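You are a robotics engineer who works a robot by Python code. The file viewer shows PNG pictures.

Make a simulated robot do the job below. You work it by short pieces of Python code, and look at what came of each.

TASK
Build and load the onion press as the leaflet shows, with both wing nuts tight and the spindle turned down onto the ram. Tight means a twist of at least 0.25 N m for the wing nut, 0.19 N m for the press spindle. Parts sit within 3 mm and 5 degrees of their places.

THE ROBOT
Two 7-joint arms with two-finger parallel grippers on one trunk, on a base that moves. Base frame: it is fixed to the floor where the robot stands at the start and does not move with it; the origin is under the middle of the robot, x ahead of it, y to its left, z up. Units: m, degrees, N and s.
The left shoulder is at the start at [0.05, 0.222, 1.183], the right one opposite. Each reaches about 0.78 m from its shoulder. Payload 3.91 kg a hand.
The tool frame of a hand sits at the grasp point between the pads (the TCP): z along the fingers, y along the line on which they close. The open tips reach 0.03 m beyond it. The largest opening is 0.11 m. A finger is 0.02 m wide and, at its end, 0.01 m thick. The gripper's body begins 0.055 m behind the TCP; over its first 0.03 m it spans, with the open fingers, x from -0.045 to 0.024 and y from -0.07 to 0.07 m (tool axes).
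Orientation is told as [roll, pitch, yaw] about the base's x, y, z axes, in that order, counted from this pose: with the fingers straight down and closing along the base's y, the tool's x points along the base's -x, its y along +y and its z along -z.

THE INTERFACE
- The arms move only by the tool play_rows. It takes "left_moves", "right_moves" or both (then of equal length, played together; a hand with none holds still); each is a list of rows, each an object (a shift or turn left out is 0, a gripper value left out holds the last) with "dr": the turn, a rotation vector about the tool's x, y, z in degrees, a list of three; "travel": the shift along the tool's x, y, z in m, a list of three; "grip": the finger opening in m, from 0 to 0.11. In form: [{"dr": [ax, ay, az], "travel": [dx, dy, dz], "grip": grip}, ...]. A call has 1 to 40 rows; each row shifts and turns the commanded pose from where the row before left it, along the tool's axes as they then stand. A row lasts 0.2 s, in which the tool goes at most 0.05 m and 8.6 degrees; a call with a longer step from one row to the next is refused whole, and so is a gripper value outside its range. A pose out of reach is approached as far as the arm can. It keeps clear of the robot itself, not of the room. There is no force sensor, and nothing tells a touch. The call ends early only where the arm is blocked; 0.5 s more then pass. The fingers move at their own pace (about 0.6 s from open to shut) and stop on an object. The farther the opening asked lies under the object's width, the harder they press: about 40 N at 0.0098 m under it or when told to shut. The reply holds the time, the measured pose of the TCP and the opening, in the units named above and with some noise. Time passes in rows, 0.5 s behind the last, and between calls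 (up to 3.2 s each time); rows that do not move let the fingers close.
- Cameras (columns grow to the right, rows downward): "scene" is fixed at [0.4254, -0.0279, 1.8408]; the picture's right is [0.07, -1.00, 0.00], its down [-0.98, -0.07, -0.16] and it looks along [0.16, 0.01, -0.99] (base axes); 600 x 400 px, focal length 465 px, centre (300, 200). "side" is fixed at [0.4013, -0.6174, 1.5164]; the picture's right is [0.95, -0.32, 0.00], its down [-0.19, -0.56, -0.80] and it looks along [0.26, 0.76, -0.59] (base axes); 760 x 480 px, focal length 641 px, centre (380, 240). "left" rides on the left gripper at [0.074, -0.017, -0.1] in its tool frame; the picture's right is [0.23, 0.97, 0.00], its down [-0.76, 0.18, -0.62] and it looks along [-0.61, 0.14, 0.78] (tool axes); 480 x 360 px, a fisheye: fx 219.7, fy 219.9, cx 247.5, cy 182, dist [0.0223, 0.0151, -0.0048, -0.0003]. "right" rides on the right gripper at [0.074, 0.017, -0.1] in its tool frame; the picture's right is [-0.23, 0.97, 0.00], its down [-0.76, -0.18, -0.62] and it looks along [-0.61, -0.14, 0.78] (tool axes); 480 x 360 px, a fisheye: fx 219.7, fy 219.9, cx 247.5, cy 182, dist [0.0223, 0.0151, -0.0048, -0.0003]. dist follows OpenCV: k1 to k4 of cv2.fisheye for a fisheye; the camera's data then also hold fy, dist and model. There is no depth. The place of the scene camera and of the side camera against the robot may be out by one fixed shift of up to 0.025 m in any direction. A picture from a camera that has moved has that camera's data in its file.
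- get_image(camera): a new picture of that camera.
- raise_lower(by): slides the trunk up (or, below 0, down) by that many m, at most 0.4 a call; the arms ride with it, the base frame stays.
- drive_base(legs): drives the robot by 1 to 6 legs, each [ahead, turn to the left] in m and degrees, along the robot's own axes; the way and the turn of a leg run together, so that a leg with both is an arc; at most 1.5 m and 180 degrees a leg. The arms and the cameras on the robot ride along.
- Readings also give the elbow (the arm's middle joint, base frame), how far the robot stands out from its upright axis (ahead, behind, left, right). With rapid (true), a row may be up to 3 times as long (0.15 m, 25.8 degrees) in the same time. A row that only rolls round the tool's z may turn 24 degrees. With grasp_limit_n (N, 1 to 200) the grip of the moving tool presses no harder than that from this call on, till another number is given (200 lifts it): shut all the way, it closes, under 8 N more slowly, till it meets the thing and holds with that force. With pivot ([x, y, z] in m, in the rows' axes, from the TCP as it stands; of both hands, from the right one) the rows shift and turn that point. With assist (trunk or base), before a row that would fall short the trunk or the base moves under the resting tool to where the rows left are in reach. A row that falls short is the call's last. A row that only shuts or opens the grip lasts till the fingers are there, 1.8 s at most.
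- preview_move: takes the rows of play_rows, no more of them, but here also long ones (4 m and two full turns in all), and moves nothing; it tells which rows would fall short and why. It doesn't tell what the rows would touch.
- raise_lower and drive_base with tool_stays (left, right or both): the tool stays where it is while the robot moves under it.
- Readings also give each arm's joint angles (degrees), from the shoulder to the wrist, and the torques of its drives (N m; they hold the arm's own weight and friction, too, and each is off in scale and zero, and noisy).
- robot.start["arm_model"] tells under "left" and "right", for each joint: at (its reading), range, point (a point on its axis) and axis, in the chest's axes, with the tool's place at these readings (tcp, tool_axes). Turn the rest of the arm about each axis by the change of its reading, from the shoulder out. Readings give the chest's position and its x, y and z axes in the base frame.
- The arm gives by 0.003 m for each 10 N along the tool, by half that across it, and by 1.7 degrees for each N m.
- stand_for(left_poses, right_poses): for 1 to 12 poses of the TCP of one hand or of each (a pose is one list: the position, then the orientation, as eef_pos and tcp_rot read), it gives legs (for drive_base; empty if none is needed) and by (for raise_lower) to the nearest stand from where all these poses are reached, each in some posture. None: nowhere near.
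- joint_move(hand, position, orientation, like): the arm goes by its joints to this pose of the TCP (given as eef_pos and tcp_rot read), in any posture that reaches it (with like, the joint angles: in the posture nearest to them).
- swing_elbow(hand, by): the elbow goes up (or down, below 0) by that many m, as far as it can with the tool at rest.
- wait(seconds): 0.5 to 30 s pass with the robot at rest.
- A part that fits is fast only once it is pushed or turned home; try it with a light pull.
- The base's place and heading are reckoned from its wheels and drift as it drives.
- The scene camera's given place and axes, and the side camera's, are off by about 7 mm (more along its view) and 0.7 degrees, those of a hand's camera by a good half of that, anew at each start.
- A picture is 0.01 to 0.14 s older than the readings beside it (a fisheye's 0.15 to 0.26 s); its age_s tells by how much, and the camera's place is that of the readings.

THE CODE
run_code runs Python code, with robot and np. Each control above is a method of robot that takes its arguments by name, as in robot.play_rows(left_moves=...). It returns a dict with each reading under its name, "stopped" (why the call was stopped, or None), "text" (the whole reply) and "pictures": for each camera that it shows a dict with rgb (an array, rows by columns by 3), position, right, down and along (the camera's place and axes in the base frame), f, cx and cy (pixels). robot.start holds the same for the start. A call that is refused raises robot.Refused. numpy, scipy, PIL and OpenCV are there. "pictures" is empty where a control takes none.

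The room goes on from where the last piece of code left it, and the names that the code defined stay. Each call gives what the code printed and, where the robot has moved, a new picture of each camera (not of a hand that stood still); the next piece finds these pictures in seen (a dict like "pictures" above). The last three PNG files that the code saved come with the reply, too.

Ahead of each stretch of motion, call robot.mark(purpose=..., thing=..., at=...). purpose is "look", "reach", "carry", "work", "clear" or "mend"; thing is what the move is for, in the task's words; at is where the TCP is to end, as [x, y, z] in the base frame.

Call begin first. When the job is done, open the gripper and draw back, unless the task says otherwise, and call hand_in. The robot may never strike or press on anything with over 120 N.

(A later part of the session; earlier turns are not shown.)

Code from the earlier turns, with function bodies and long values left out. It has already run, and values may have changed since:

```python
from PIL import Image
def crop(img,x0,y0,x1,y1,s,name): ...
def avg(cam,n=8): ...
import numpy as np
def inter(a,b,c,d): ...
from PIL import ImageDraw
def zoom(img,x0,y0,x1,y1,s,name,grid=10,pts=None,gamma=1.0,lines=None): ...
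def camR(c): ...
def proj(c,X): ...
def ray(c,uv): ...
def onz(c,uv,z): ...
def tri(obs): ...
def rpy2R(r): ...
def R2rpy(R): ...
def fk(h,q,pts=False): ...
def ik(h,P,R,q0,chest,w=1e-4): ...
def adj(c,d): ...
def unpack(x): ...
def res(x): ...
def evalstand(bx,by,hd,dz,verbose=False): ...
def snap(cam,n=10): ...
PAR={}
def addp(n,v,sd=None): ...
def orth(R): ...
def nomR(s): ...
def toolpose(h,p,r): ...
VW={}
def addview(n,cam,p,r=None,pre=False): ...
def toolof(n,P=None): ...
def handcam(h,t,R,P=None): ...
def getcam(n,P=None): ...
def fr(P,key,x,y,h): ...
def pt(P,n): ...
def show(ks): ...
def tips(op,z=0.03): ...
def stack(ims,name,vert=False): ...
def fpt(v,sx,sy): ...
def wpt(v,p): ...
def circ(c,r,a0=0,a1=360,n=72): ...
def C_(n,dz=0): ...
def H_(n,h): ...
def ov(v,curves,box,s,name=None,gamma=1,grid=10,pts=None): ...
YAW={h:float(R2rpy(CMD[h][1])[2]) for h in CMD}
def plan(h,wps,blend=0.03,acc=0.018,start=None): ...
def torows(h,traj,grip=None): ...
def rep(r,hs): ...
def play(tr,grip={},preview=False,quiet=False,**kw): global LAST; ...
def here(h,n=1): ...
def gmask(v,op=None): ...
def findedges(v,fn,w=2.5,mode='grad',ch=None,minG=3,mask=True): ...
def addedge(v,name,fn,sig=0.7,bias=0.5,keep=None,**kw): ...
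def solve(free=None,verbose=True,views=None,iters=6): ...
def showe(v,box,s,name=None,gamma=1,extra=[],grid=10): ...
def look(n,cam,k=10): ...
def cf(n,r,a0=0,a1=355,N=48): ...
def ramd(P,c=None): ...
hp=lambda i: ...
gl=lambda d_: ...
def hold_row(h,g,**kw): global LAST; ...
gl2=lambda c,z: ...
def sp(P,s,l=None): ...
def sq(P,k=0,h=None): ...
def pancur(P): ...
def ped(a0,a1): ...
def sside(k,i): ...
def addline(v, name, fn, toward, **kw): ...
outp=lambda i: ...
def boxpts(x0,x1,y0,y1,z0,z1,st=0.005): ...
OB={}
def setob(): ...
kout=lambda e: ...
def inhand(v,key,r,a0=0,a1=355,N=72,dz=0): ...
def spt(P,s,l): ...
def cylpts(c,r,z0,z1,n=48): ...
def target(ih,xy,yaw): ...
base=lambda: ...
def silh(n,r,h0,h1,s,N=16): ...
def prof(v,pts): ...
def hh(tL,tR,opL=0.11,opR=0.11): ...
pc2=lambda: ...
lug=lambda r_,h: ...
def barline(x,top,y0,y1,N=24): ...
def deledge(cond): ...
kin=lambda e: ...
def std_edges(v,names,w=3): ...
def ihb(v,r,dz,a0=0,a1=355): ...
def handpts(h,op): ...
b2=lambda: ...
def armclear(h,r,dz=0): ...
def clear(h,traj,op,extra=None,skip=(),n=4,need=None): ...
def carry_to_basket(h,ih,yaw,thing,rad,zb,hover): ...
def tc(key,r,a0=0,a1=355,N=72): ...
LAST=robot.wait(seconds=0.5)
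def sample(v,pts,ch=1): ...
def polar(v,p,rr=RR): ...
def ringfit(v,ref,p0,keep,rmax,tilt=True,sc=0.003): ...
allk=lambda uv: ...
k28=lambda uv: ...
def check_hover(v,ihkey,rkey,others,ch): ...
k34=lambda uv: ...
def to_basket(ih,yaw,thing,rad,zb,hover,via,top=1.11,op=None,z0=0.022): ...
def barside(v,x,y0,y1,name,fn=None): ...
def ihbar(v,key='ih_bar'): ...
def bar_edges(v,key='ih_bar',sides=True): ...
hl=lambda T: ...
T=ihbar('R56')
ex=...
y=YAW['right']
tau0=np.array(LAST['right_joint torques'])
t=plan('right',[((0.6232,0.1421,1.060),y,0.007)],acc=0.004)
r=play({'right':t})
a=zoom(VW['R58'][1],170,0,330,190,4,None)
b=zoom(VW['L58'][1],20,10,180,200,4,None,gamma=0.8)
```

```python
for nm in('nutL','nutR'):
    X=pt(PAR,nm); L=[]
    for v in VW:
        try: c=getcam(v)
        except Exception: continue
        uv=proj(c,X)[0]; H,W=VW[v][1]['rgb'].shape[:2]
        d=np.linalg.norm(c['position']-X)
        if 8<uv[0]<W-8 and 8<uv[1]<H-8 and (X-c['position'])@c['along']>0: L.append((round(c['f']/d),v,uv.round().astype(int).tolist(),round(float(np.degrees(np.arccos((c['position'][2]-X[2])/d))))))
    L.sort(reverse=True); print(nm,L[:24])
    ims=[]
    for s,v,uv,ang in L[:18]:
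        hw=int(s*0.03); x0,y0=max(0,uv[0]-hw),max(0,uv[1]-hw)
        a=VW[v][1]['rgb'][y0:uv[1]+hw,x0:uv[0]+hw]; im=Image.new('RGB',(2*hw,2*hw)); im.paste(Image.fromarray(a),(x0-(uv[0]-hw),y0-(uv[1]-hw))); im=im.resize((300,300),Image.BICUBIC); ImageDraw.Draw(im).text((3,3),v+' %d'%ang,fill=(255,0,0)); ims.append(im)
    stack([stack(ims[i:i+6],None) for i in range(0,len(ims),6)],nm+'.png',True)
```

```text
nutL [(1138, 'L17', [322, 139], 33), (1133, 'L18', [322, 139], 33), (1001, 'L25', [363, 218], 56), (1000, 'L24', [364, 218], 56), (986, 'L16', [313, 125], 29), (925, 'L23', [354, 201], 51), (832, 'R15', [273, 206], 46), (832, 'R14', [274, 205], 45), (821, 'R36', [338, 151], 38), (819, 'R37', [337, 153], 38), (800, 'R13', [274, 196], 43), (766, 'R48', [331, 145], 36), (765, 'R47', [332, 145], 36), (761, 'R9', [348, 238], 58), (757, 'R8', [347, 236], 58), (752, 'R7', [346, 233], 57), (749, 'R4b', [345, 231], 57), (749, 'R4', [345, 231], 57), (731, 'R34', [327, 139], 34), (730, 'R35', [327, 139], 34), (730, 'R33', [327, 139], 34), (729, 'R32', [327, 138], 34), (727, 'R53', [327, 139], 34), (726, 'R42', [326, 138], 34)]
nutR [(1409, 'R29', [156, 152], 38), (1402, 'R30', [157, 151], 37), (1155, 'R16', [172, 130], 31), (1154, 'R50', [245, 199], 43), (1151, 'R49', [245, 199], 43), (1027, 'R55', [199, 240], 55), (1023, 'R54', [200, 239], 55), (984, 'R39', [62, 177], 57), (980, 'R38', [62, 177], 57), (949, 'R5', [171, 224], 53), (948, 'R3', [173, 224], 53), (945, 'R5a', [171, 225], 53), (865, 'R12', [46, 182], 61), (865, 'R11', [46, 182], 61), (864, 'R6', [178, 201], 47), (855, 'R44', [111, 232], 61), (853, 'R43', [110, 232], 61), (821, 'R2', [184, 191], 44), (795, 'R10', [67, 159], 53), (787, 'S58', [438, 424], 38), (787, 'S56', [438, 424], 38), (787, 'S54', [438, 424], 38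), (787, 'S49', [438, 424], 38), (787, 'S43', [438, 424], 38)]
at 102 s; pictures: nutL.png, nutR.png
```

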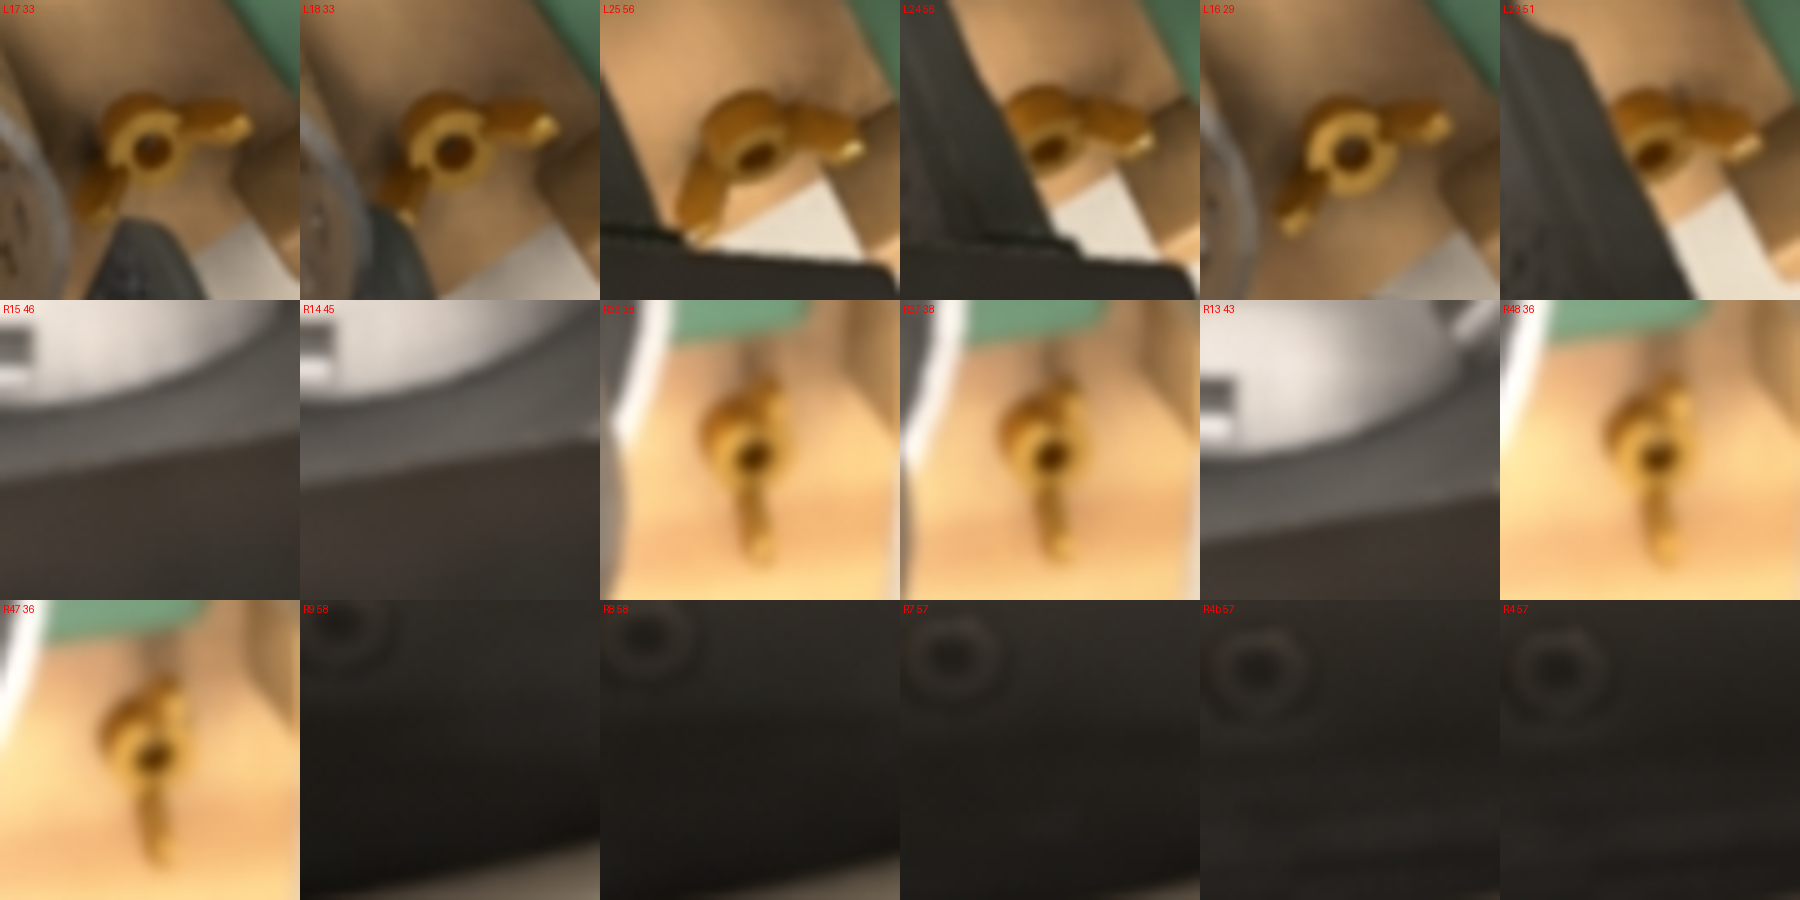

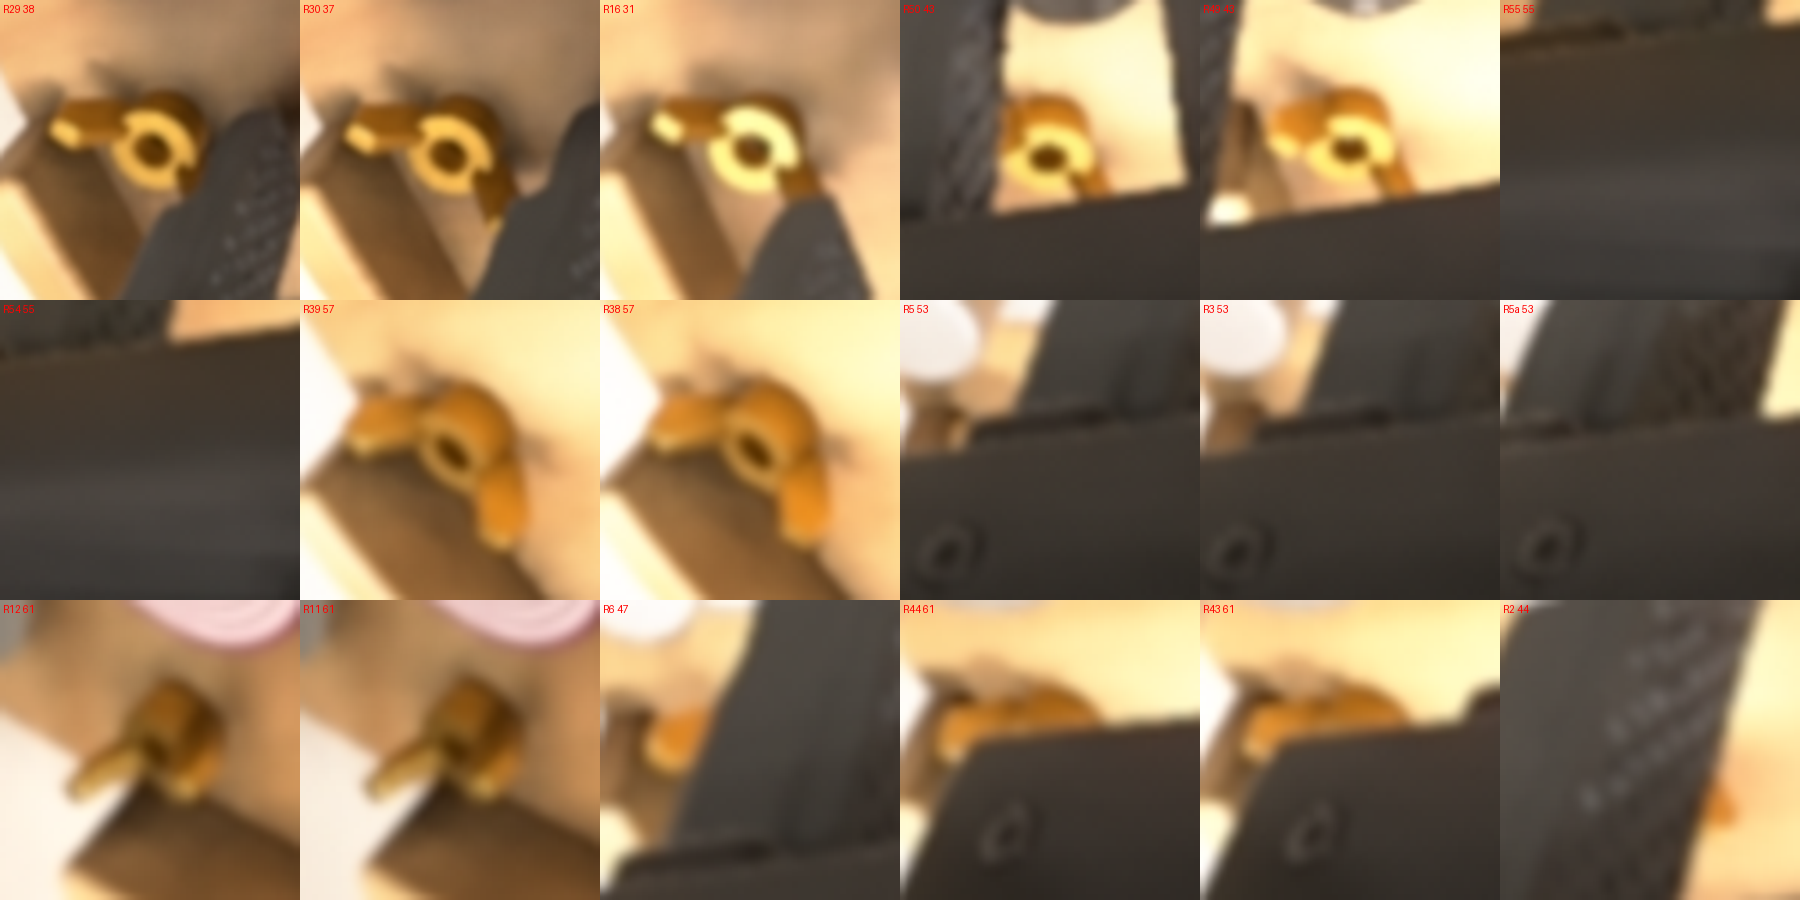

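```python
def cropuv(nm,v,x,y):
    X=pt(PAR,nm); c=getcam(v); uv=proj(c,X)[0].round().astype(int); s=round(c['f']/np.linalg.norm(c['position']-X)); hw=int(s*0.03)
    return (c,np.array([uv[0]-hw+x*2*hw/300-.5,uv[1]-hw+y*2*hw/300-.5]))
NO={'nutL':{'hole':[('L17',152,151),('L18',154,151),('L25',157,155),('L16',152,153),('R36',152,157),('R48',157,156)],
 'A':[('L17',238,128),('L18',241,128),('L25',250,150),('L16',236,127),('R36',172,100),('R48',180,100)],
 'B':[('L18',100,215),('L25',101,236),('L16',91,225),('R36',163,248),('R48',167,250)]},
 'nutR':{'hole':[('R29',154,150),('R30',149,156),('R16',152,152),('R39',150,152),('R12',152,148),('R50',148,157)],
 'A':[('R29',65,133),('R30',59,139),('R16',66,128),('R39',58,143),('R12',77,190)],
 'B':[('R30',192,222),('R39',197,240),('R12',185,190)]}}
NT={}
for nm in NO:
    for k in NO[nm]:
        X,res=tri([cropuv(nm,*o) for o in NO[nm][k]]); NT[nm,k]=X; print(nm,k,X,[r_.tolist() for r_ in res])
    d=NT[nm,'B']-NT[nm,'A']; print('  dir',np.degrees(np.arctan2(d[1],d[0])),'len',np.linalg.norm(d),'mid',(NT[nm,'B']+NT[nm,'A'])/2)
a=zoom(VW['S58'][1],420,385,540,460,8,None); b=zoom(VW['S0'][1],420,385,540,460,8,None)
stack([a,b],'a.png')
a=zoom(VW['L58'][1],140,10,220,130,8,None); b=zoom(VW['R39'][1],10,100,110,240,7,None)
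stack([a,b],'b.png')
```

```text
nutL hole [0.6959 0.2394 0.8797] [[0.5, 0.6], [-0.2, 0.0], [-0.1, 0.1], [-0.1, 0.0], [-0.2, -0.2], [-0.2, -0.1]]
nutL A [0.6798 0.2392 0.8879] [[0.4, 0.5], [-0.0, -0.2], [-0.2, -0.5], [0.1, -0.2], [0.5, 0.4], [-0.4, -0.1]]
nutL B [0.7114 0.2407 0.8885] [[-0.5, 1.5], [-0.0, -0.9], [1.0, -0.7], [-0.2, 0.3], [0.1, 0.2]]
  dir 2.7029602594504425 len 0.03164445624996038 mid [0.6956 0.2399 0.8882]
nutR hole [ 0.6279 -0.1807  0.8789] [[-0.9, 0.3], [0.8, -1.0], [-0.1, -0.2], [0.3, -0.1], [0.1, 1.5], [0.8, -0.6]]
nutR A [ 0.6171 -0.1921  0.8873] [[-0.3, 0.2], [1.8, -1.1], [0.1, 0.1], [-0.5, -0.8], [0.1, 1.4]]
nutR B [ 0.6404 -0.1728  0.8865] [[1.5, 0.5], [-0.8, -1.3], [0.2, 1.0]]
  dir 39.55117718921015 len 0.03024254141908903 mid [ 0.6288 -0.1825  0.8869]
at 102 s; pictures: a.png, b.png
```

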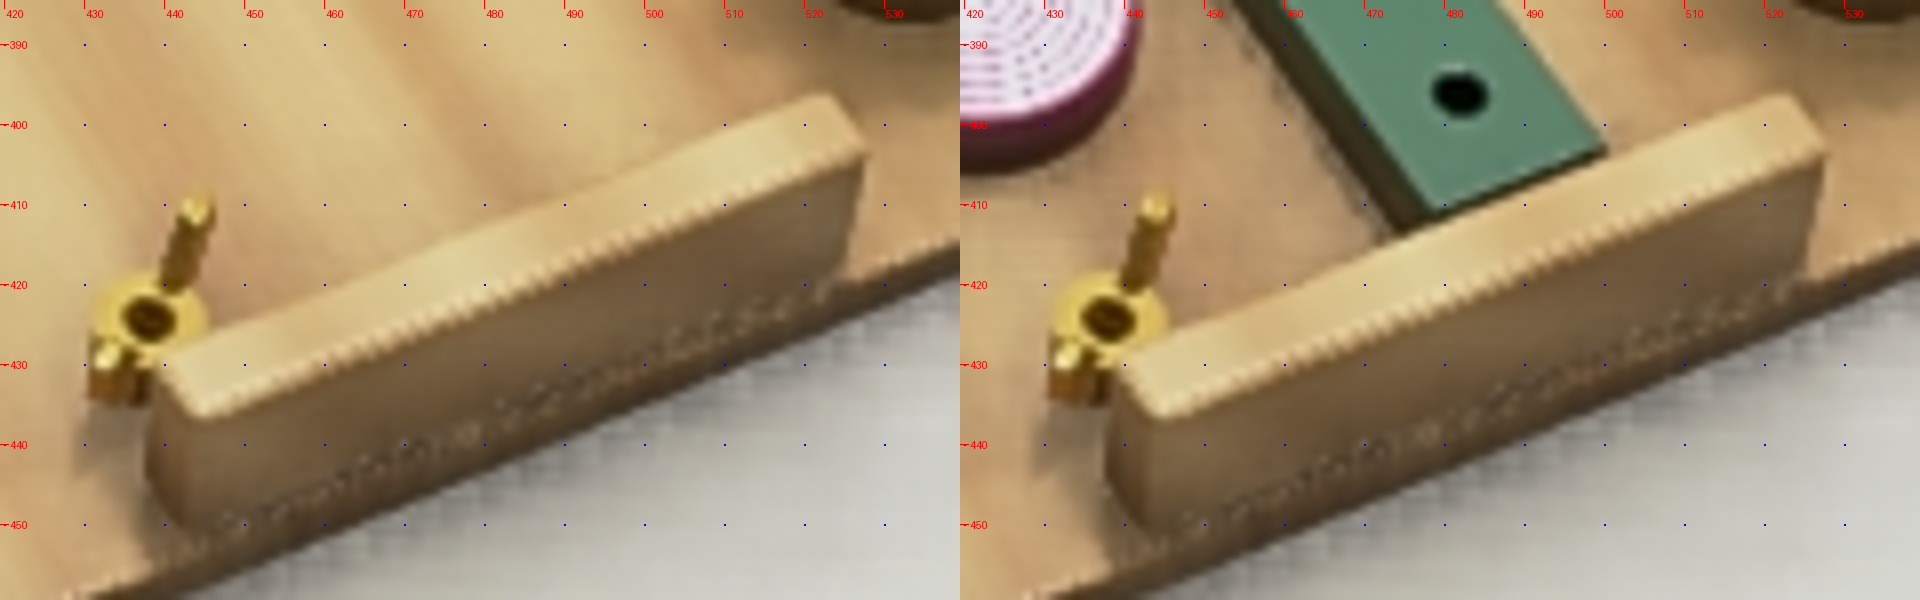

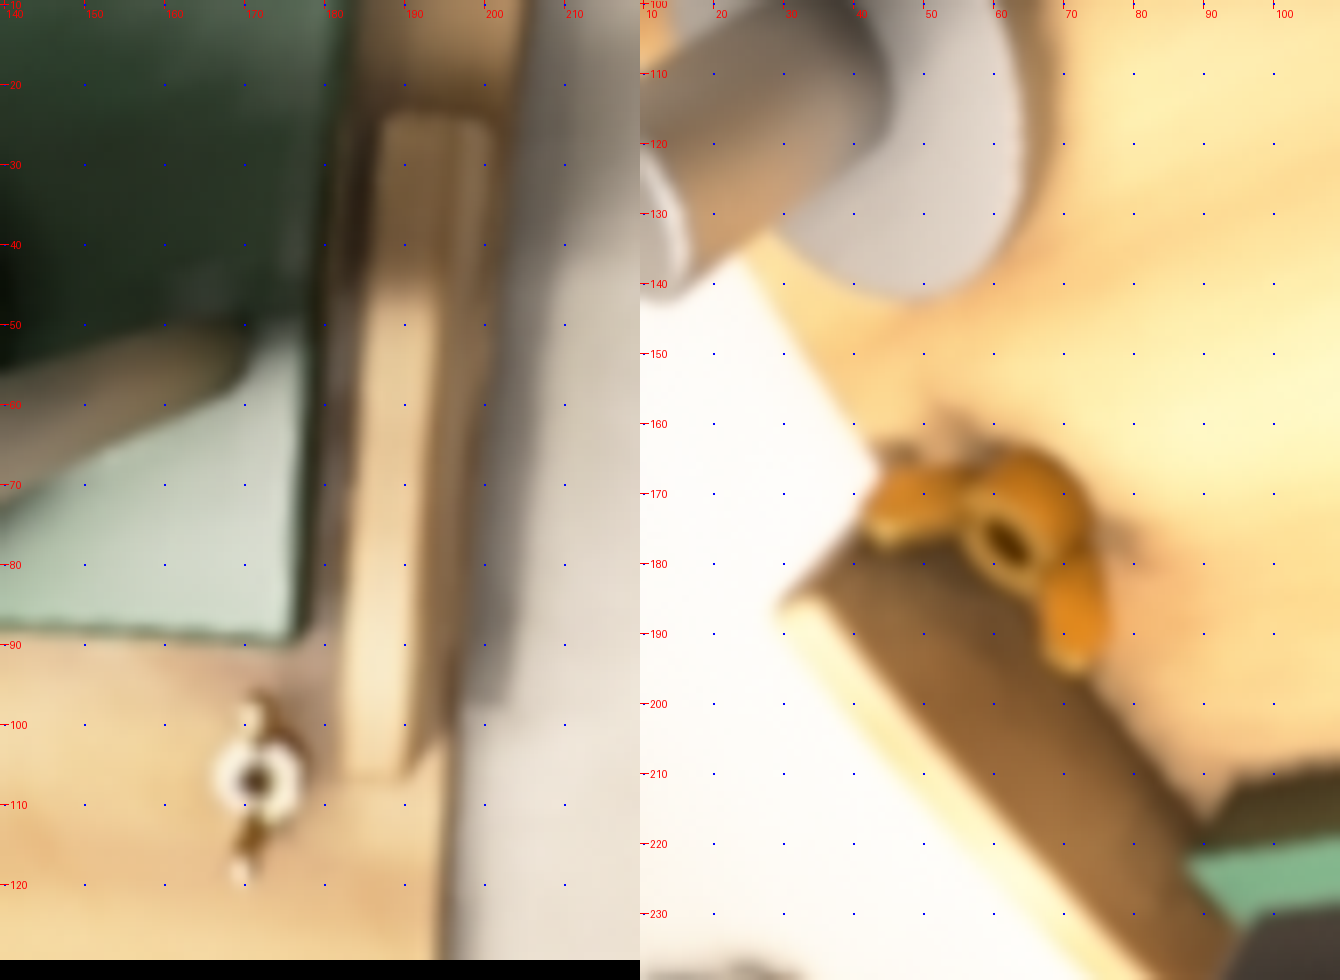

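```python
cS=getcam('S58'); c39=getcam('R39'); cL=getcam('L58')
A_,B_=onz(cS,(432.8,429.0),0.888),onz(cS,(444,410.3),0.888); print(A_,B_,np.degrees(np.arctan2(*(B_-A_)[[1,0]])),onz(cS,(438,424.2),0.879))
A_,B_=onz(cL,(170.8,98.6),0.8885),onz(cL,(169.4,118.6),0.8885); print(A_,B_,np.degrees(np.arctan2(*(B_-A_)[[1,0]])),onz(cL,(171.5,107),0.8795))
print('bottom',onz(c39,(44,167),0.869),onz(cS,(443,452),0.869),onz(cS,(525,419.5),0.869))
for z in(0.895,0.899,0.903):
    print(z,[onz(cS,uv,z)[:2].round(4).tolist() for uv in[(438.5,429.5),(444.5,437),(523,396),(528,403.5)]],onz(c39,(34,184.5),z)[:2])
    print('   L',[onz(cL,uv,z)[:2].round(4).tolist() for uv in[(181.5,106.5),(190.5,107),(187.5,24),(197,24)]])
print('Lbottom',onz(cL,(195,101),0.869),'base corner',onz(cL,(176,89),0.8835))
print(OB)
```

```text
[ 0.6163 -0.1917  0.888 ] [ 0.6396 -0.1704  0.888 ] 42.47901016501434 [ 0.6279 -0.181   0.879 ]
[0.6783 0.2388 0.8885] [0.7117 0.2406 0.8885] 3.067114070056769 [0.6953 0.2394 0.8795]
bottom [ 0.6194 -0.2131  0.869 ] [ 0.6219 -0.2129  0.869 ] [ 0.7371 -0.2008  0.869 ]
0.895 [[0.62, -0.1992], [0.6227, -0.2111], [0.7387, -0.1852], [0.7389, -0.1975]] [ 0.621  -0.2034]
   L [[0.6849, 0.2585], [0.6827, 0.2721], [0.5661, 0.2452], [0.5639, 0.2577]]
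0.899 [[0.6187, -0.2019], [0.6213, -0.2137], [0.7365, -0.188], [0.7368, -0.2002]] [ 0.6185 -0.1959]
   L [[0.6833, 0.2593], [0.6811, 0.2728], [0.5661, 0.2462], [0.5638, 0.2585]]
0.903 [[0.6173, -0.2047], [0.6199, -0.2164], [0.7344, -0.1908], [0.7347, -0.2029]] [ 0.6159 -0.1885]
   L [[0.6817, 0.2601], [0.6796, 0.2734], [0.566, 0.2471], [0.5638, 0.2593]]
Lbottom [0.6812 0.2735 0.869 ] base corner [0.6634 0.2435 0.8835]
{'postL': (array([0.6153, 0.2205, 1.0266]), 0.008), 'studL': (array([0.6153, 0.2205, 1.0497]), 0.004), 'postR': (array([0.6332, 0.0654, 1.0266]), 0.008), 'studR': (array([0.6332, 0.0654, 1.0497]), 0.004), 'ped': (array([0.6243, 0.143 , 0.9327]), 0.039), 'basket': (array([0.6245, 0.1428, 1.0007]), 0.0345), 'pan': (array([0.6243, 0.143 , 0.9577]), 0.0515), 'knob': (array([ 0.7773, -0.1405,  0.9438]), 0.03), 'glass': (array([0.5404, 0.1333, 0.9285]), 0.022), 'nutL': (array([0.6961, 0.2402, 0.8911]), 0.02), 'nutR': (array([ 0.6276, -0.1807,  0.8911]), 0.02), 'ramtop': (array([0.6241, 0.1425, 1.02  ]), 0.011)}
at 102 s; pictures: none, as the robot has not moved
```

```python
def fingercurves(t,R,op):
    o=op/2; C=[]
    for s in(1,-1):
        for x in(0.01,-0.01):
            C.append(np.array([[x,s*o,-0.05],[x,s*o,0.03],[x,s*(o+.0105),0.03],[x,s*(o+.0105),0.008],[x,s*(o+.018),0.008],[x,s*(o+.018),-0.05]]))
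    return [t+np.vstack([np.linspace(c[i],c[i+1],8) for i in range(len(c)-1)])@R.T for c in C]
t_,R_=toolof('L58'); 
a=ov('L58',fingercurves(t_,R_,VW['L58'][1]['op']),(160,120,350,250),5,gamma=0.6); b=ov('L58',[],(160,120,350,250),5,gamma=0.6)
stack([a,b],'a.png')
print([v for v in VW if v[0]=='S'])
ims=[]
for sv,rv in(('S49','R49'),('S54','R54'),('S43','R43')):
    t_,R_=toolof(rv); uv=proj(getcam(sv),t_)[0].astype(int)
    box=(uv[0]-55,uv[1]-45,uv[0]+55,min(480,uv[1]+40))
    ims.append(stack([ov(sv,fingercurves(t_,R_,VW[rv][1]['op']),box,5,gamma=0.6),ov(sv,[],box,5,gamma=0.6)],None,True))
stack(ims,'b.png')
```

```text
['S0', 'S4', 'S10', 'S16', 'S19', 'S20', 'S23', 'S26', 'S27', 'S28', 'S38', 'S43', 'S49', 'S54', 'S56', 'S58']
at 102 s; pictures: a.png, b.png
```

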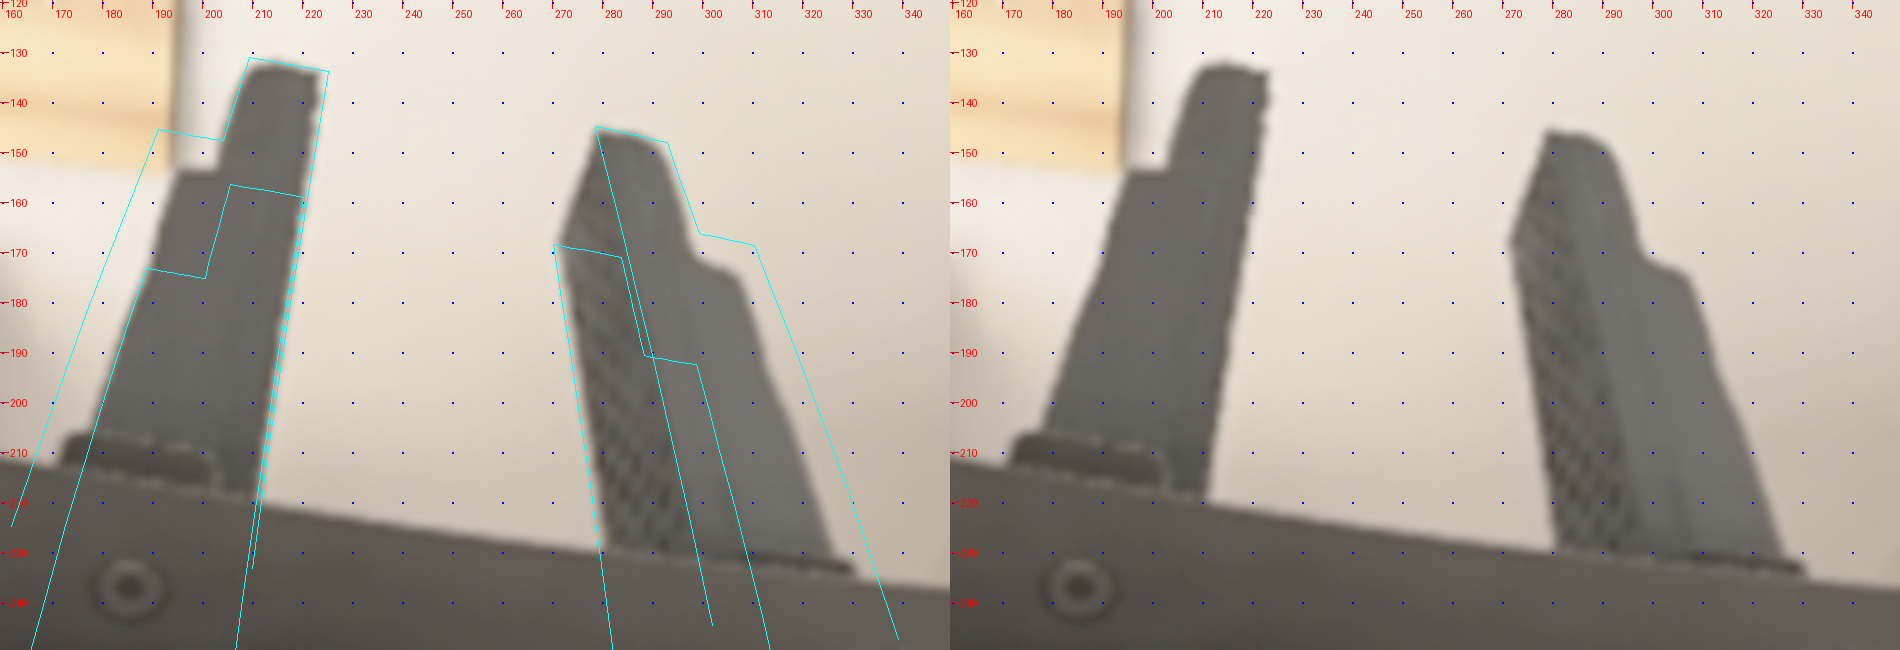

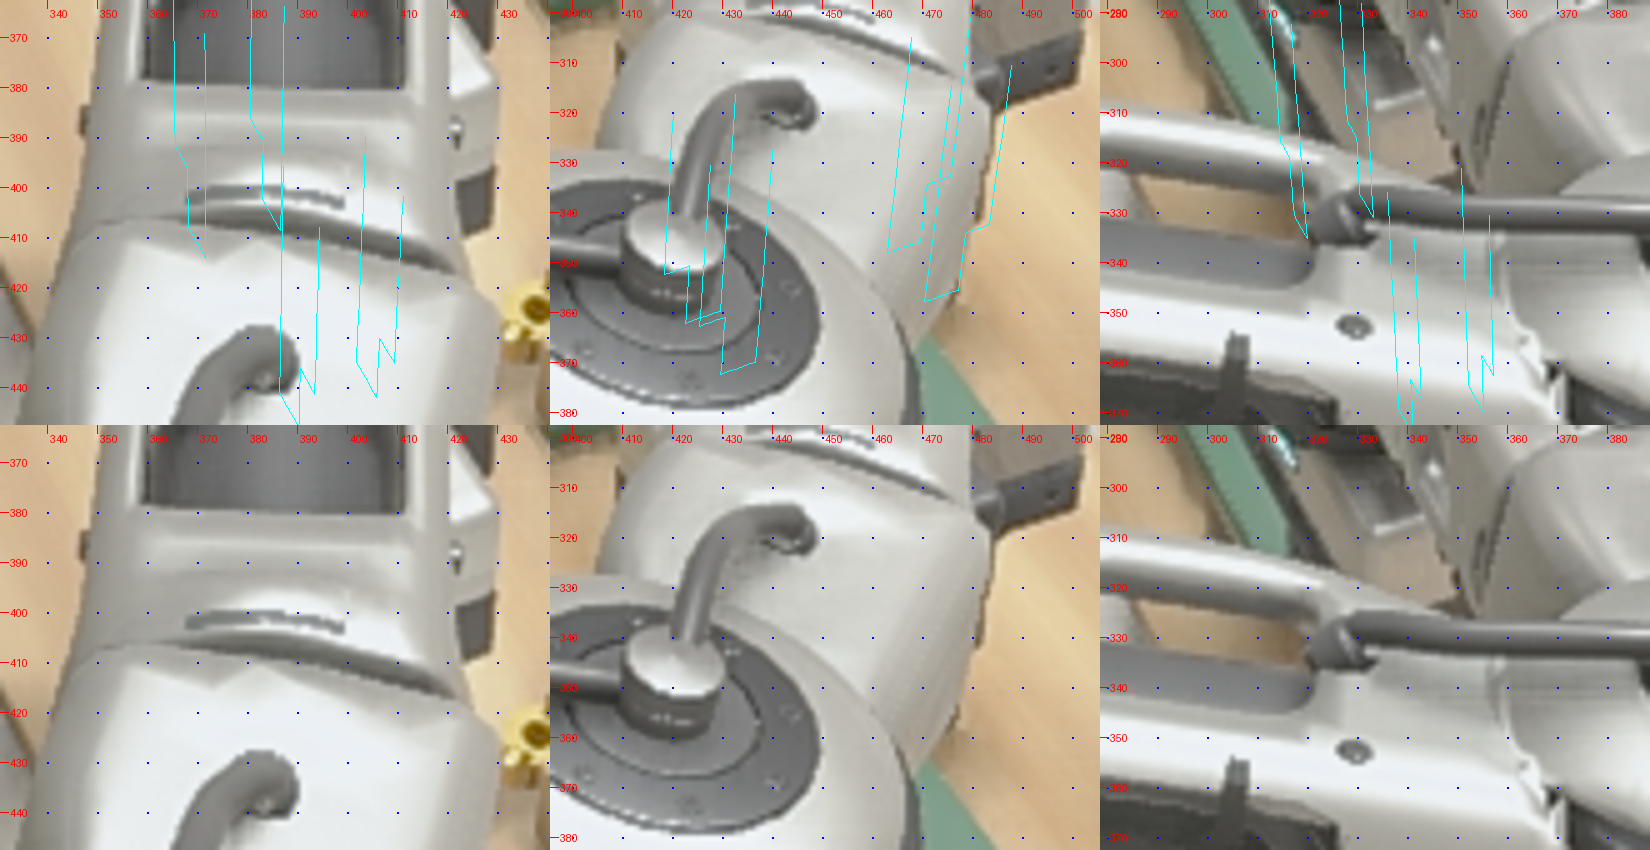

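```python
for i,s in enumerate(np.linspace(-0.085,0.085,9)):
    OB['bar%d'%i]=(np.r_[fr(PAR,'press',0,s,0)[:2],1.0425],0.0195)
OB['bush']=(np.array([0.624,0.1426,1.0466]),0.0152)
for i,s in enumerate(np.linspace(0.006,0.112,28)):
    OB['hR%d'%i]=(np.r_[np.array([0.6205,-0.2076])+s*np.array([0.9936,0.113]),0.898],0.0062)
    OB['hL%d'%i]=(np.r_[np.array([0.6828,0.2660])-s*np.array([0.9936,0.113]),0.898],0.0065)
nL=np.array([0.6957,0.2395]); nR=np.array([0.6279,-0.1808])
yR=YAW['right']
tR=plan('right',[((0.6232,0.1421,1.10),yR,0.02),((0.628,0.02,1.115),-88,0.045),((nR[0],nR[1]+0.001,1.03),-102,0.045),((nR[0],nR[1]+0.001,0.94),-102,0.03)],blend=[0.015,0.05,0.05])
tL=plan('left',[((0.70,0.33,1.11),95,0.047),((0.715,0.27,1.06),150,0.047),((nL[0]+0.003,nL[1],1.0),163,0.04),((nL[0],nL[1],0.94),163,0.025)],blend=[0.05,0.04,0.02])
tR=np.vstack([here('right',2),tR]); tL=np.vstack([here('left',3),tL])
print(len(tR),len(tL))
clear('right',tR[6:],0.05,skip=('bar','bush'));clear('right',tR[8:],0.05,skip=('bar3','bar4','bar5','bar2','bush')); clear('left',tL,0.036); hh(tL,tR,0.036,0.05)
play({'right':tR,'left':tL},{'right':{0:0.05,10:0.028},'left':{8:0.028}},preview=True)
```

```text
16 28
clearance [('hR8', (0.012, 9)), ('hR9', (0.012, 9)), ('hR10', (0.0121, 9)), ('hR7', (0.0122, 9))]
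clearance [('bar1', (-0.001, 0)), ('bar0', (0.0011, 0)), ('hR8', (0.012, 7)), ('hR9', (0.012, 7))]
clearance [('bar7', (0.0089, 27)), ('bar8', (0.009, 27)), ('hL0', (0.0151, 27)), ('hL1', (0.0175, 27))]
hand to hand [0.045 0.045 0.045 0.045 0.065 0.104 0.142 0.168 0.196 0.227 0.262 0.297 0.319 0.331 0.341 0.343 0.34  0.336 0.334 0.333 0.321 0.31  0.298 0.282 0.269 0.268
 0.267 0.267]
28 rows: every row is in reach
at 102 s; pictures: scene, side
```

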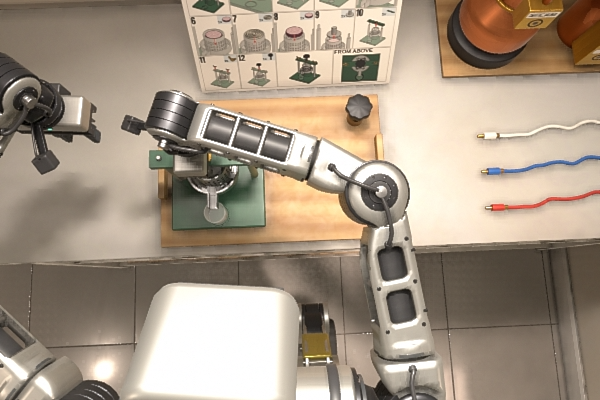

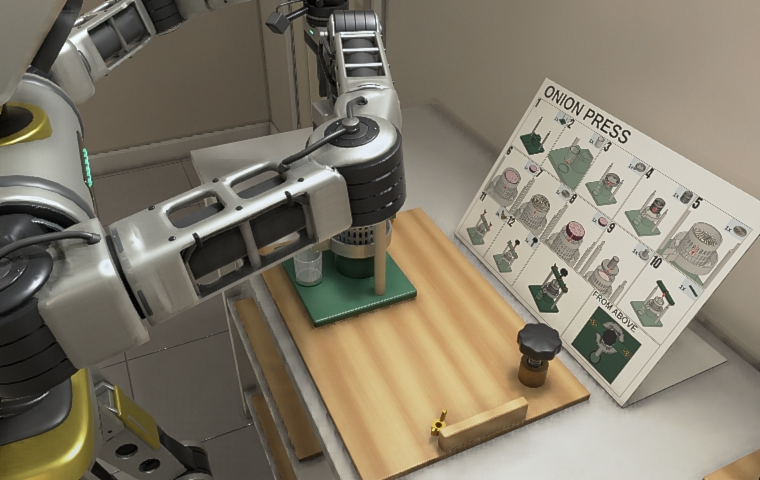

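```python
ims=[]
for sv,lv in(('S19','L19'),('S23','L23'),('S26','L26'),('S28','L28')):
    t_,R_=toolof(lv); c=getcam(sv); uv=proj(c,t_+[0,0,0.1])[0].astype(int)
    box=(uv[0]-90,max(0,uv[1]-90),uv[0]+90,max(0,uv[1]-90)+180)
    cv=[t_+circ([0,0,z],0.043)@R_.T for z in(-0.11,-0.15,-0.2)]+[t_+np.array([[-.046,-.035,z],[-.046,.035,z],[-.025,.056,z],[.025,.056,z],[.025,-.056,z],[-.025,-.056,z],[-.046,-.035,z]])@R_.T for z in(-0.055,-0.11)]
    print(sv,t_,R2rpy(R_))
    ims.append(stack([ov(sv,cv,box,3,gamma=0.7,grid=0),ov(sv,[],box,3,gamma=0.7,grid=0)],None,True))
stack(ims,'b.png')
zoom(VW['C58'][1],0,40,130,190,6,'a.png',gamma=0.7,grid=0)
```

```text
S19 [0.622  0.1414 1.0212] [ 0.1742  0.2511 39.8451]
S23 [0.7415 0.119  0.9293] [ 0.0237  0.0678 39.8504]
S26 [0.6248 0.1417 1.0378] [ 0.0157 -0.0102 39.9044]
S28 [0.6234 0.1424 1.0317] [ 0.0065 -0.0815 39.8963]
at 102 s; pictures: a.png
```

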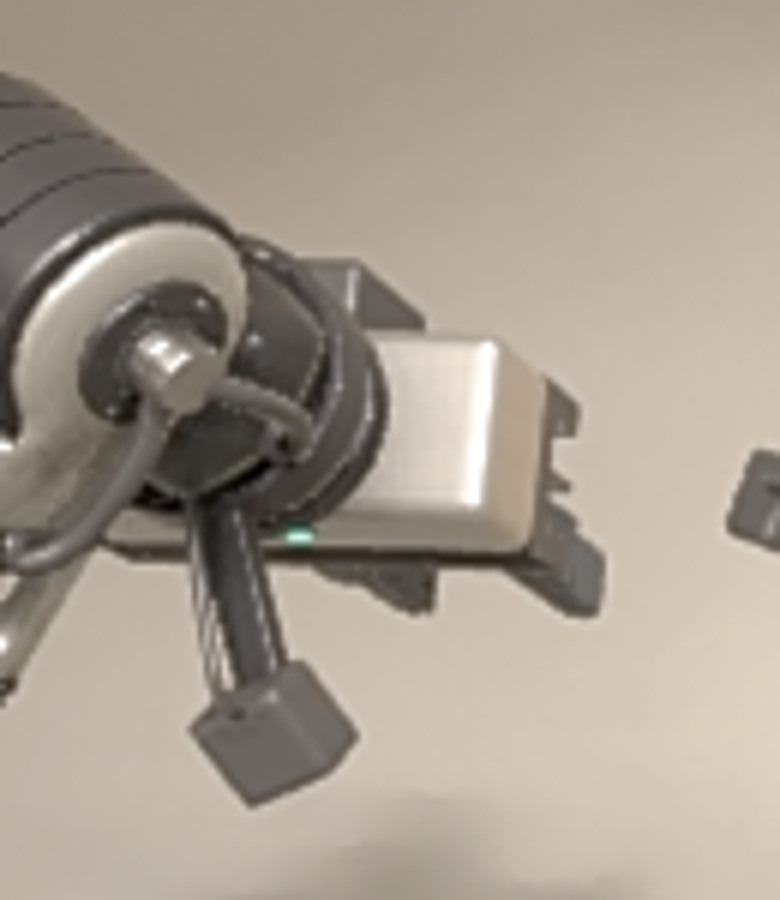

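View b.png

```text
The path b.png is not an absolute path, it should start with `/`. Maybe you meant /b.png?
```

```python
stack([stack(ims[:2],None),],'c.png'); stack([stack(ims[2:],None),],'d.png')
t_,R_=toolof('L58')
cv=[t_+circ([0,0,z],0.043)@R_.T for z in(-0.11,-0.15,-0.2)]+[t_+np.array([[-.046,-.035,z],[-.046,.035,z],[-.025,.056,z],[.025,.056,z],[.025,-.056,z],[-.025,-.056,z],[-.046,-.035,z]])@R_.T for z in(-0.055,-0.11)]
ov('C58',cv,(0,40,130,190),6,'a.png',gamma=0.7,grid=0)
```

```text
at 102 s; pictures: c.png, d.png, a.png
```

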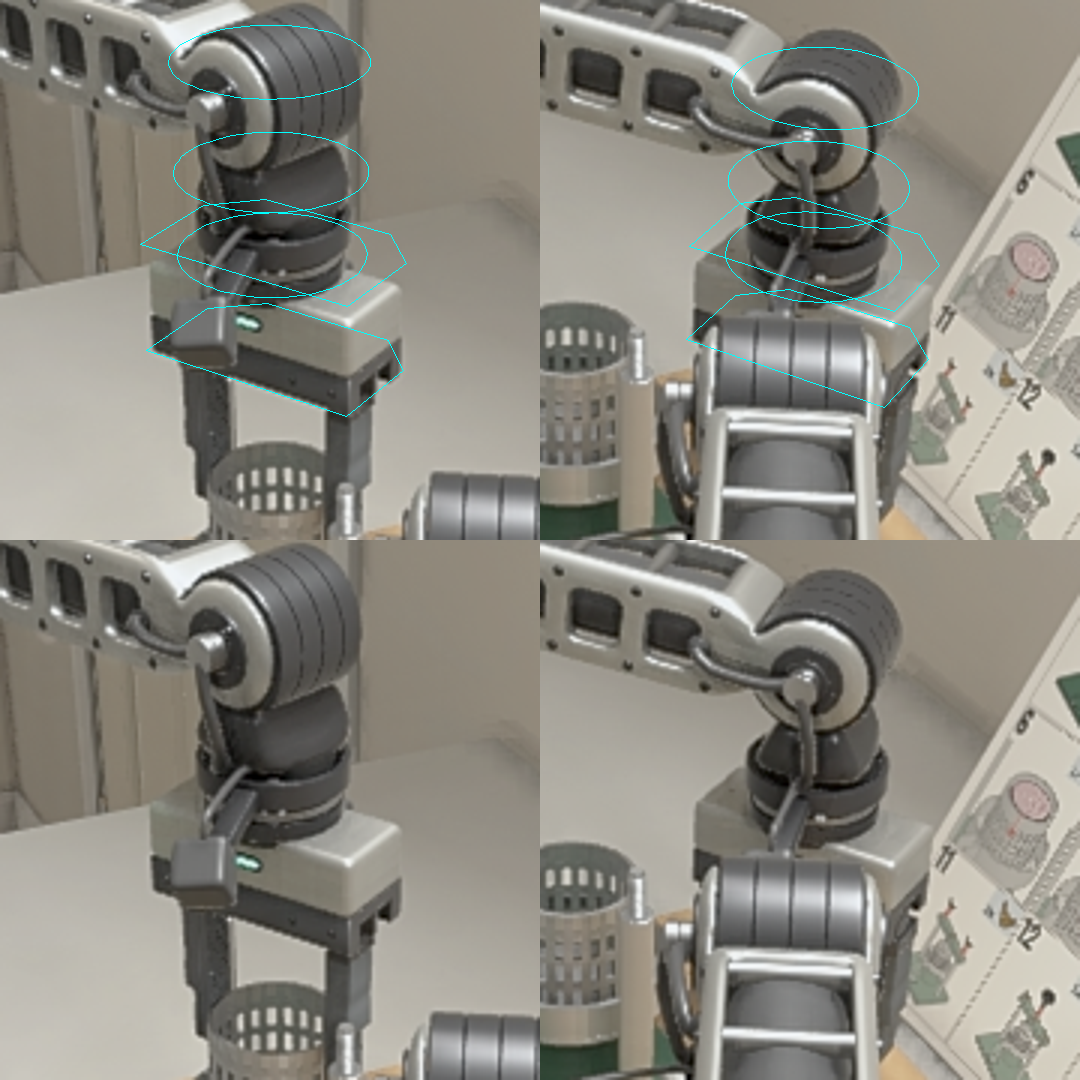

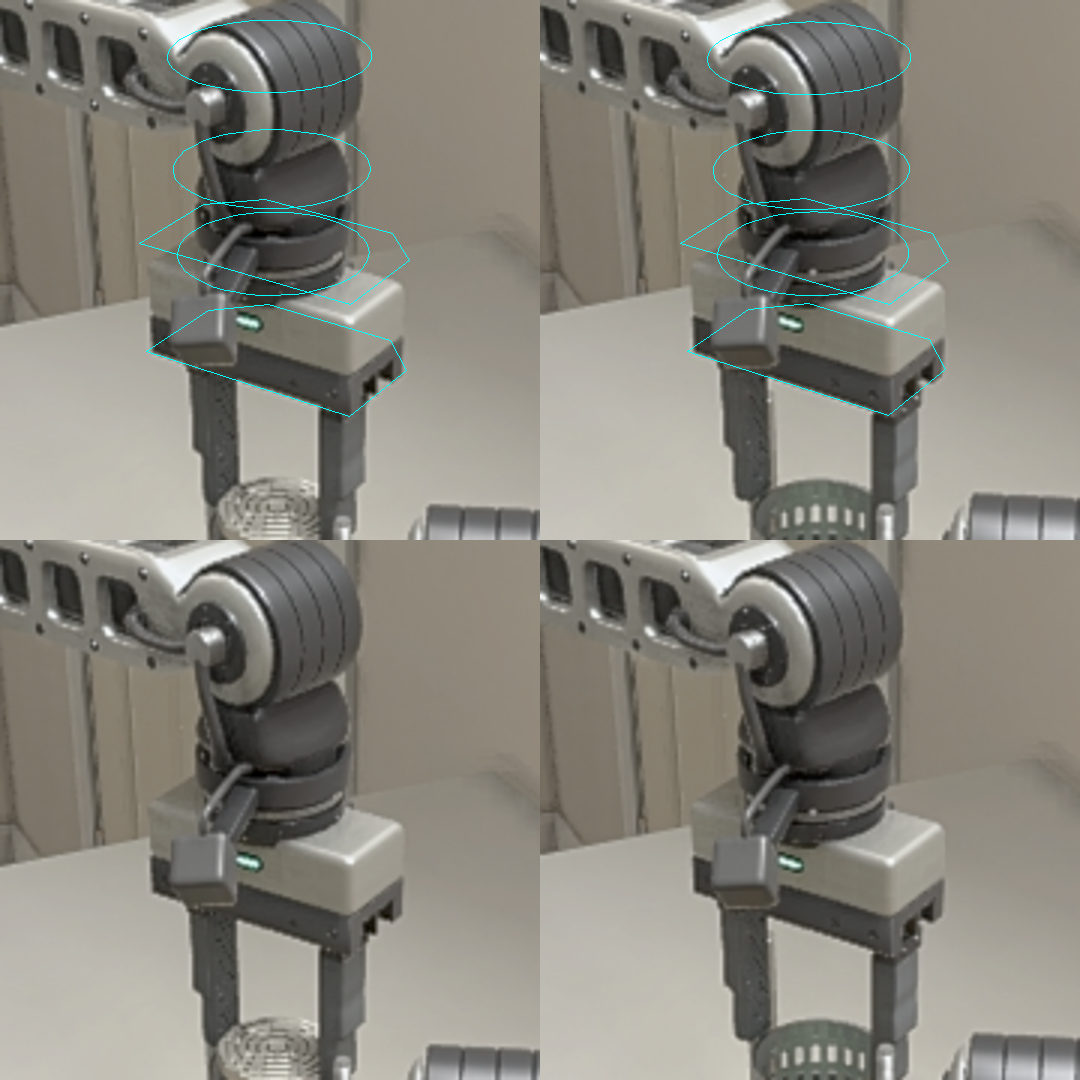

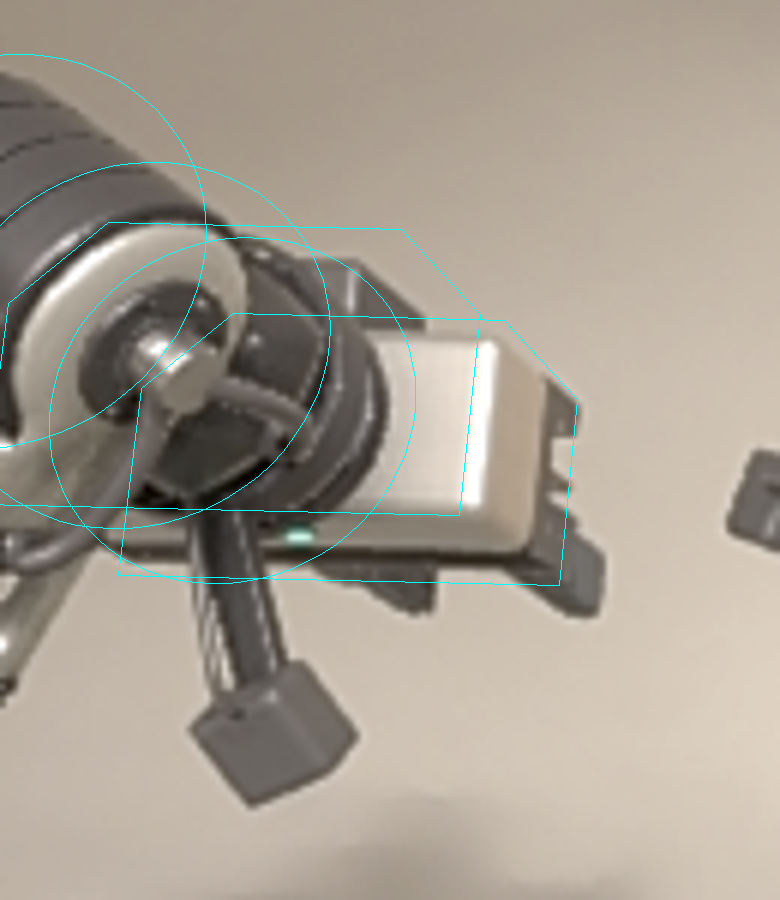

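```python
def ikpose(h,P,yaw,q0=None):
    r=LAST; Rc=np.array(r['chest axes']).T; c=np.array(r['chest position'])
    q0=np.array(r[h+'_joint angles']) if q0 is None else np.array(q0)
    q,e=ik(h,Rc.T@(np.array(P)-c),Rc.T@rpy2R([0,0,yaw]),q0,np.zeros(3)); _,_,PP=fk(h,q,True)
    return q,e,c+Rc@PP[3],c+Rc@PP[5]
q0=np.array(LAST['left_joint angles']); q0[6]+=160
q,e,el,wr=ikpose('left',[*nL,0.905],163,q0); print(q.round(0),e,el,wr)
S=np.linspace(el,wr,60)
for nm,X in(('stud',pt(PAR,'studL')),('c1',fr(PAR,'press',0.016,0.0965,0.175)),('c2',fr(PAR,'press',-0.016,0.0965,0.175))): print(nm,np.linalg.norm(S-X,axis=1).min())
assert min(np.linalg.norm(S-fr(PAR,'press',x_,0.0965,0.175),axis=1).min() for x_ in(-.016,.016))>0.06
robot.mark(purpose='clear',thing='crossbar',at=[0.6232,0.1421,1.10])
r=hold_row('right',0.05)
robot.mark(purpose='reach',thing='wing nuts',at=[nL[0],nL[1],0.94])
tR=tR[2:]; tL=tL[2:]; tL=np.vstack([tL,tL[-1:]])
r=play({'right':tR,'left':tL},{'right':{8:0.028},'left':{8:0.028}})
look('R59','right',10); look('L59','left',10); look('S59','side',6); look('C59','scene',6)
```

```text
[ 79.  30. -89.  73. -98.  83.  20.] 3.6908743594806623e-08 [0.4571 0.397  1.1347] [0.6957 0.2396 1.095 ]
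stud 0.07990474685155793
c1 0.06997734282022318
c2 0.08505542971280919
right t 102.4 pos [0.6241 0.1426 1.0589] err [ 0.9  0.5 -1.1] rot [0.2, -0.1, -83.3] cmdyaw -83.4 open 0.0501 
   q [97.3, -4.0, -87.7, 67.7, -84.1, 94.4, -18.4] tau [14.1, 1.36, 5.58, -0.41, 0.15, -0.12, 0.05]
right t 108.0 pos [ 0.6277 -0.1789  0.9396] err [-0.2  0.9 -0.4] rot [-0.1, 0.3, -102.1] cmdyaw -102.0 open 0.0278 
   q [82.6, 54.8, -92.7, 108.0, -96.7, 82.9, -18.0] tau [11.34, 0.51, 6.16, 0.98, 0.14, -0.09, 0.0]
left t 108.0 pos [0.695  0.2393 0.9397] err [-0.7 -0.2 -0.3] rot [0.0, -0.3, 163.2] cmdyaw 163.0 open 0.0286 
   q [81.4, 31.1, -88.1, 75.0, -96.2, 85.8, 21.1] tau [9.49, -0.42, 6.21, -0.4, 0.01, -0.13, 0.0]
at 108 s; pictures: scene, right, left, side
```

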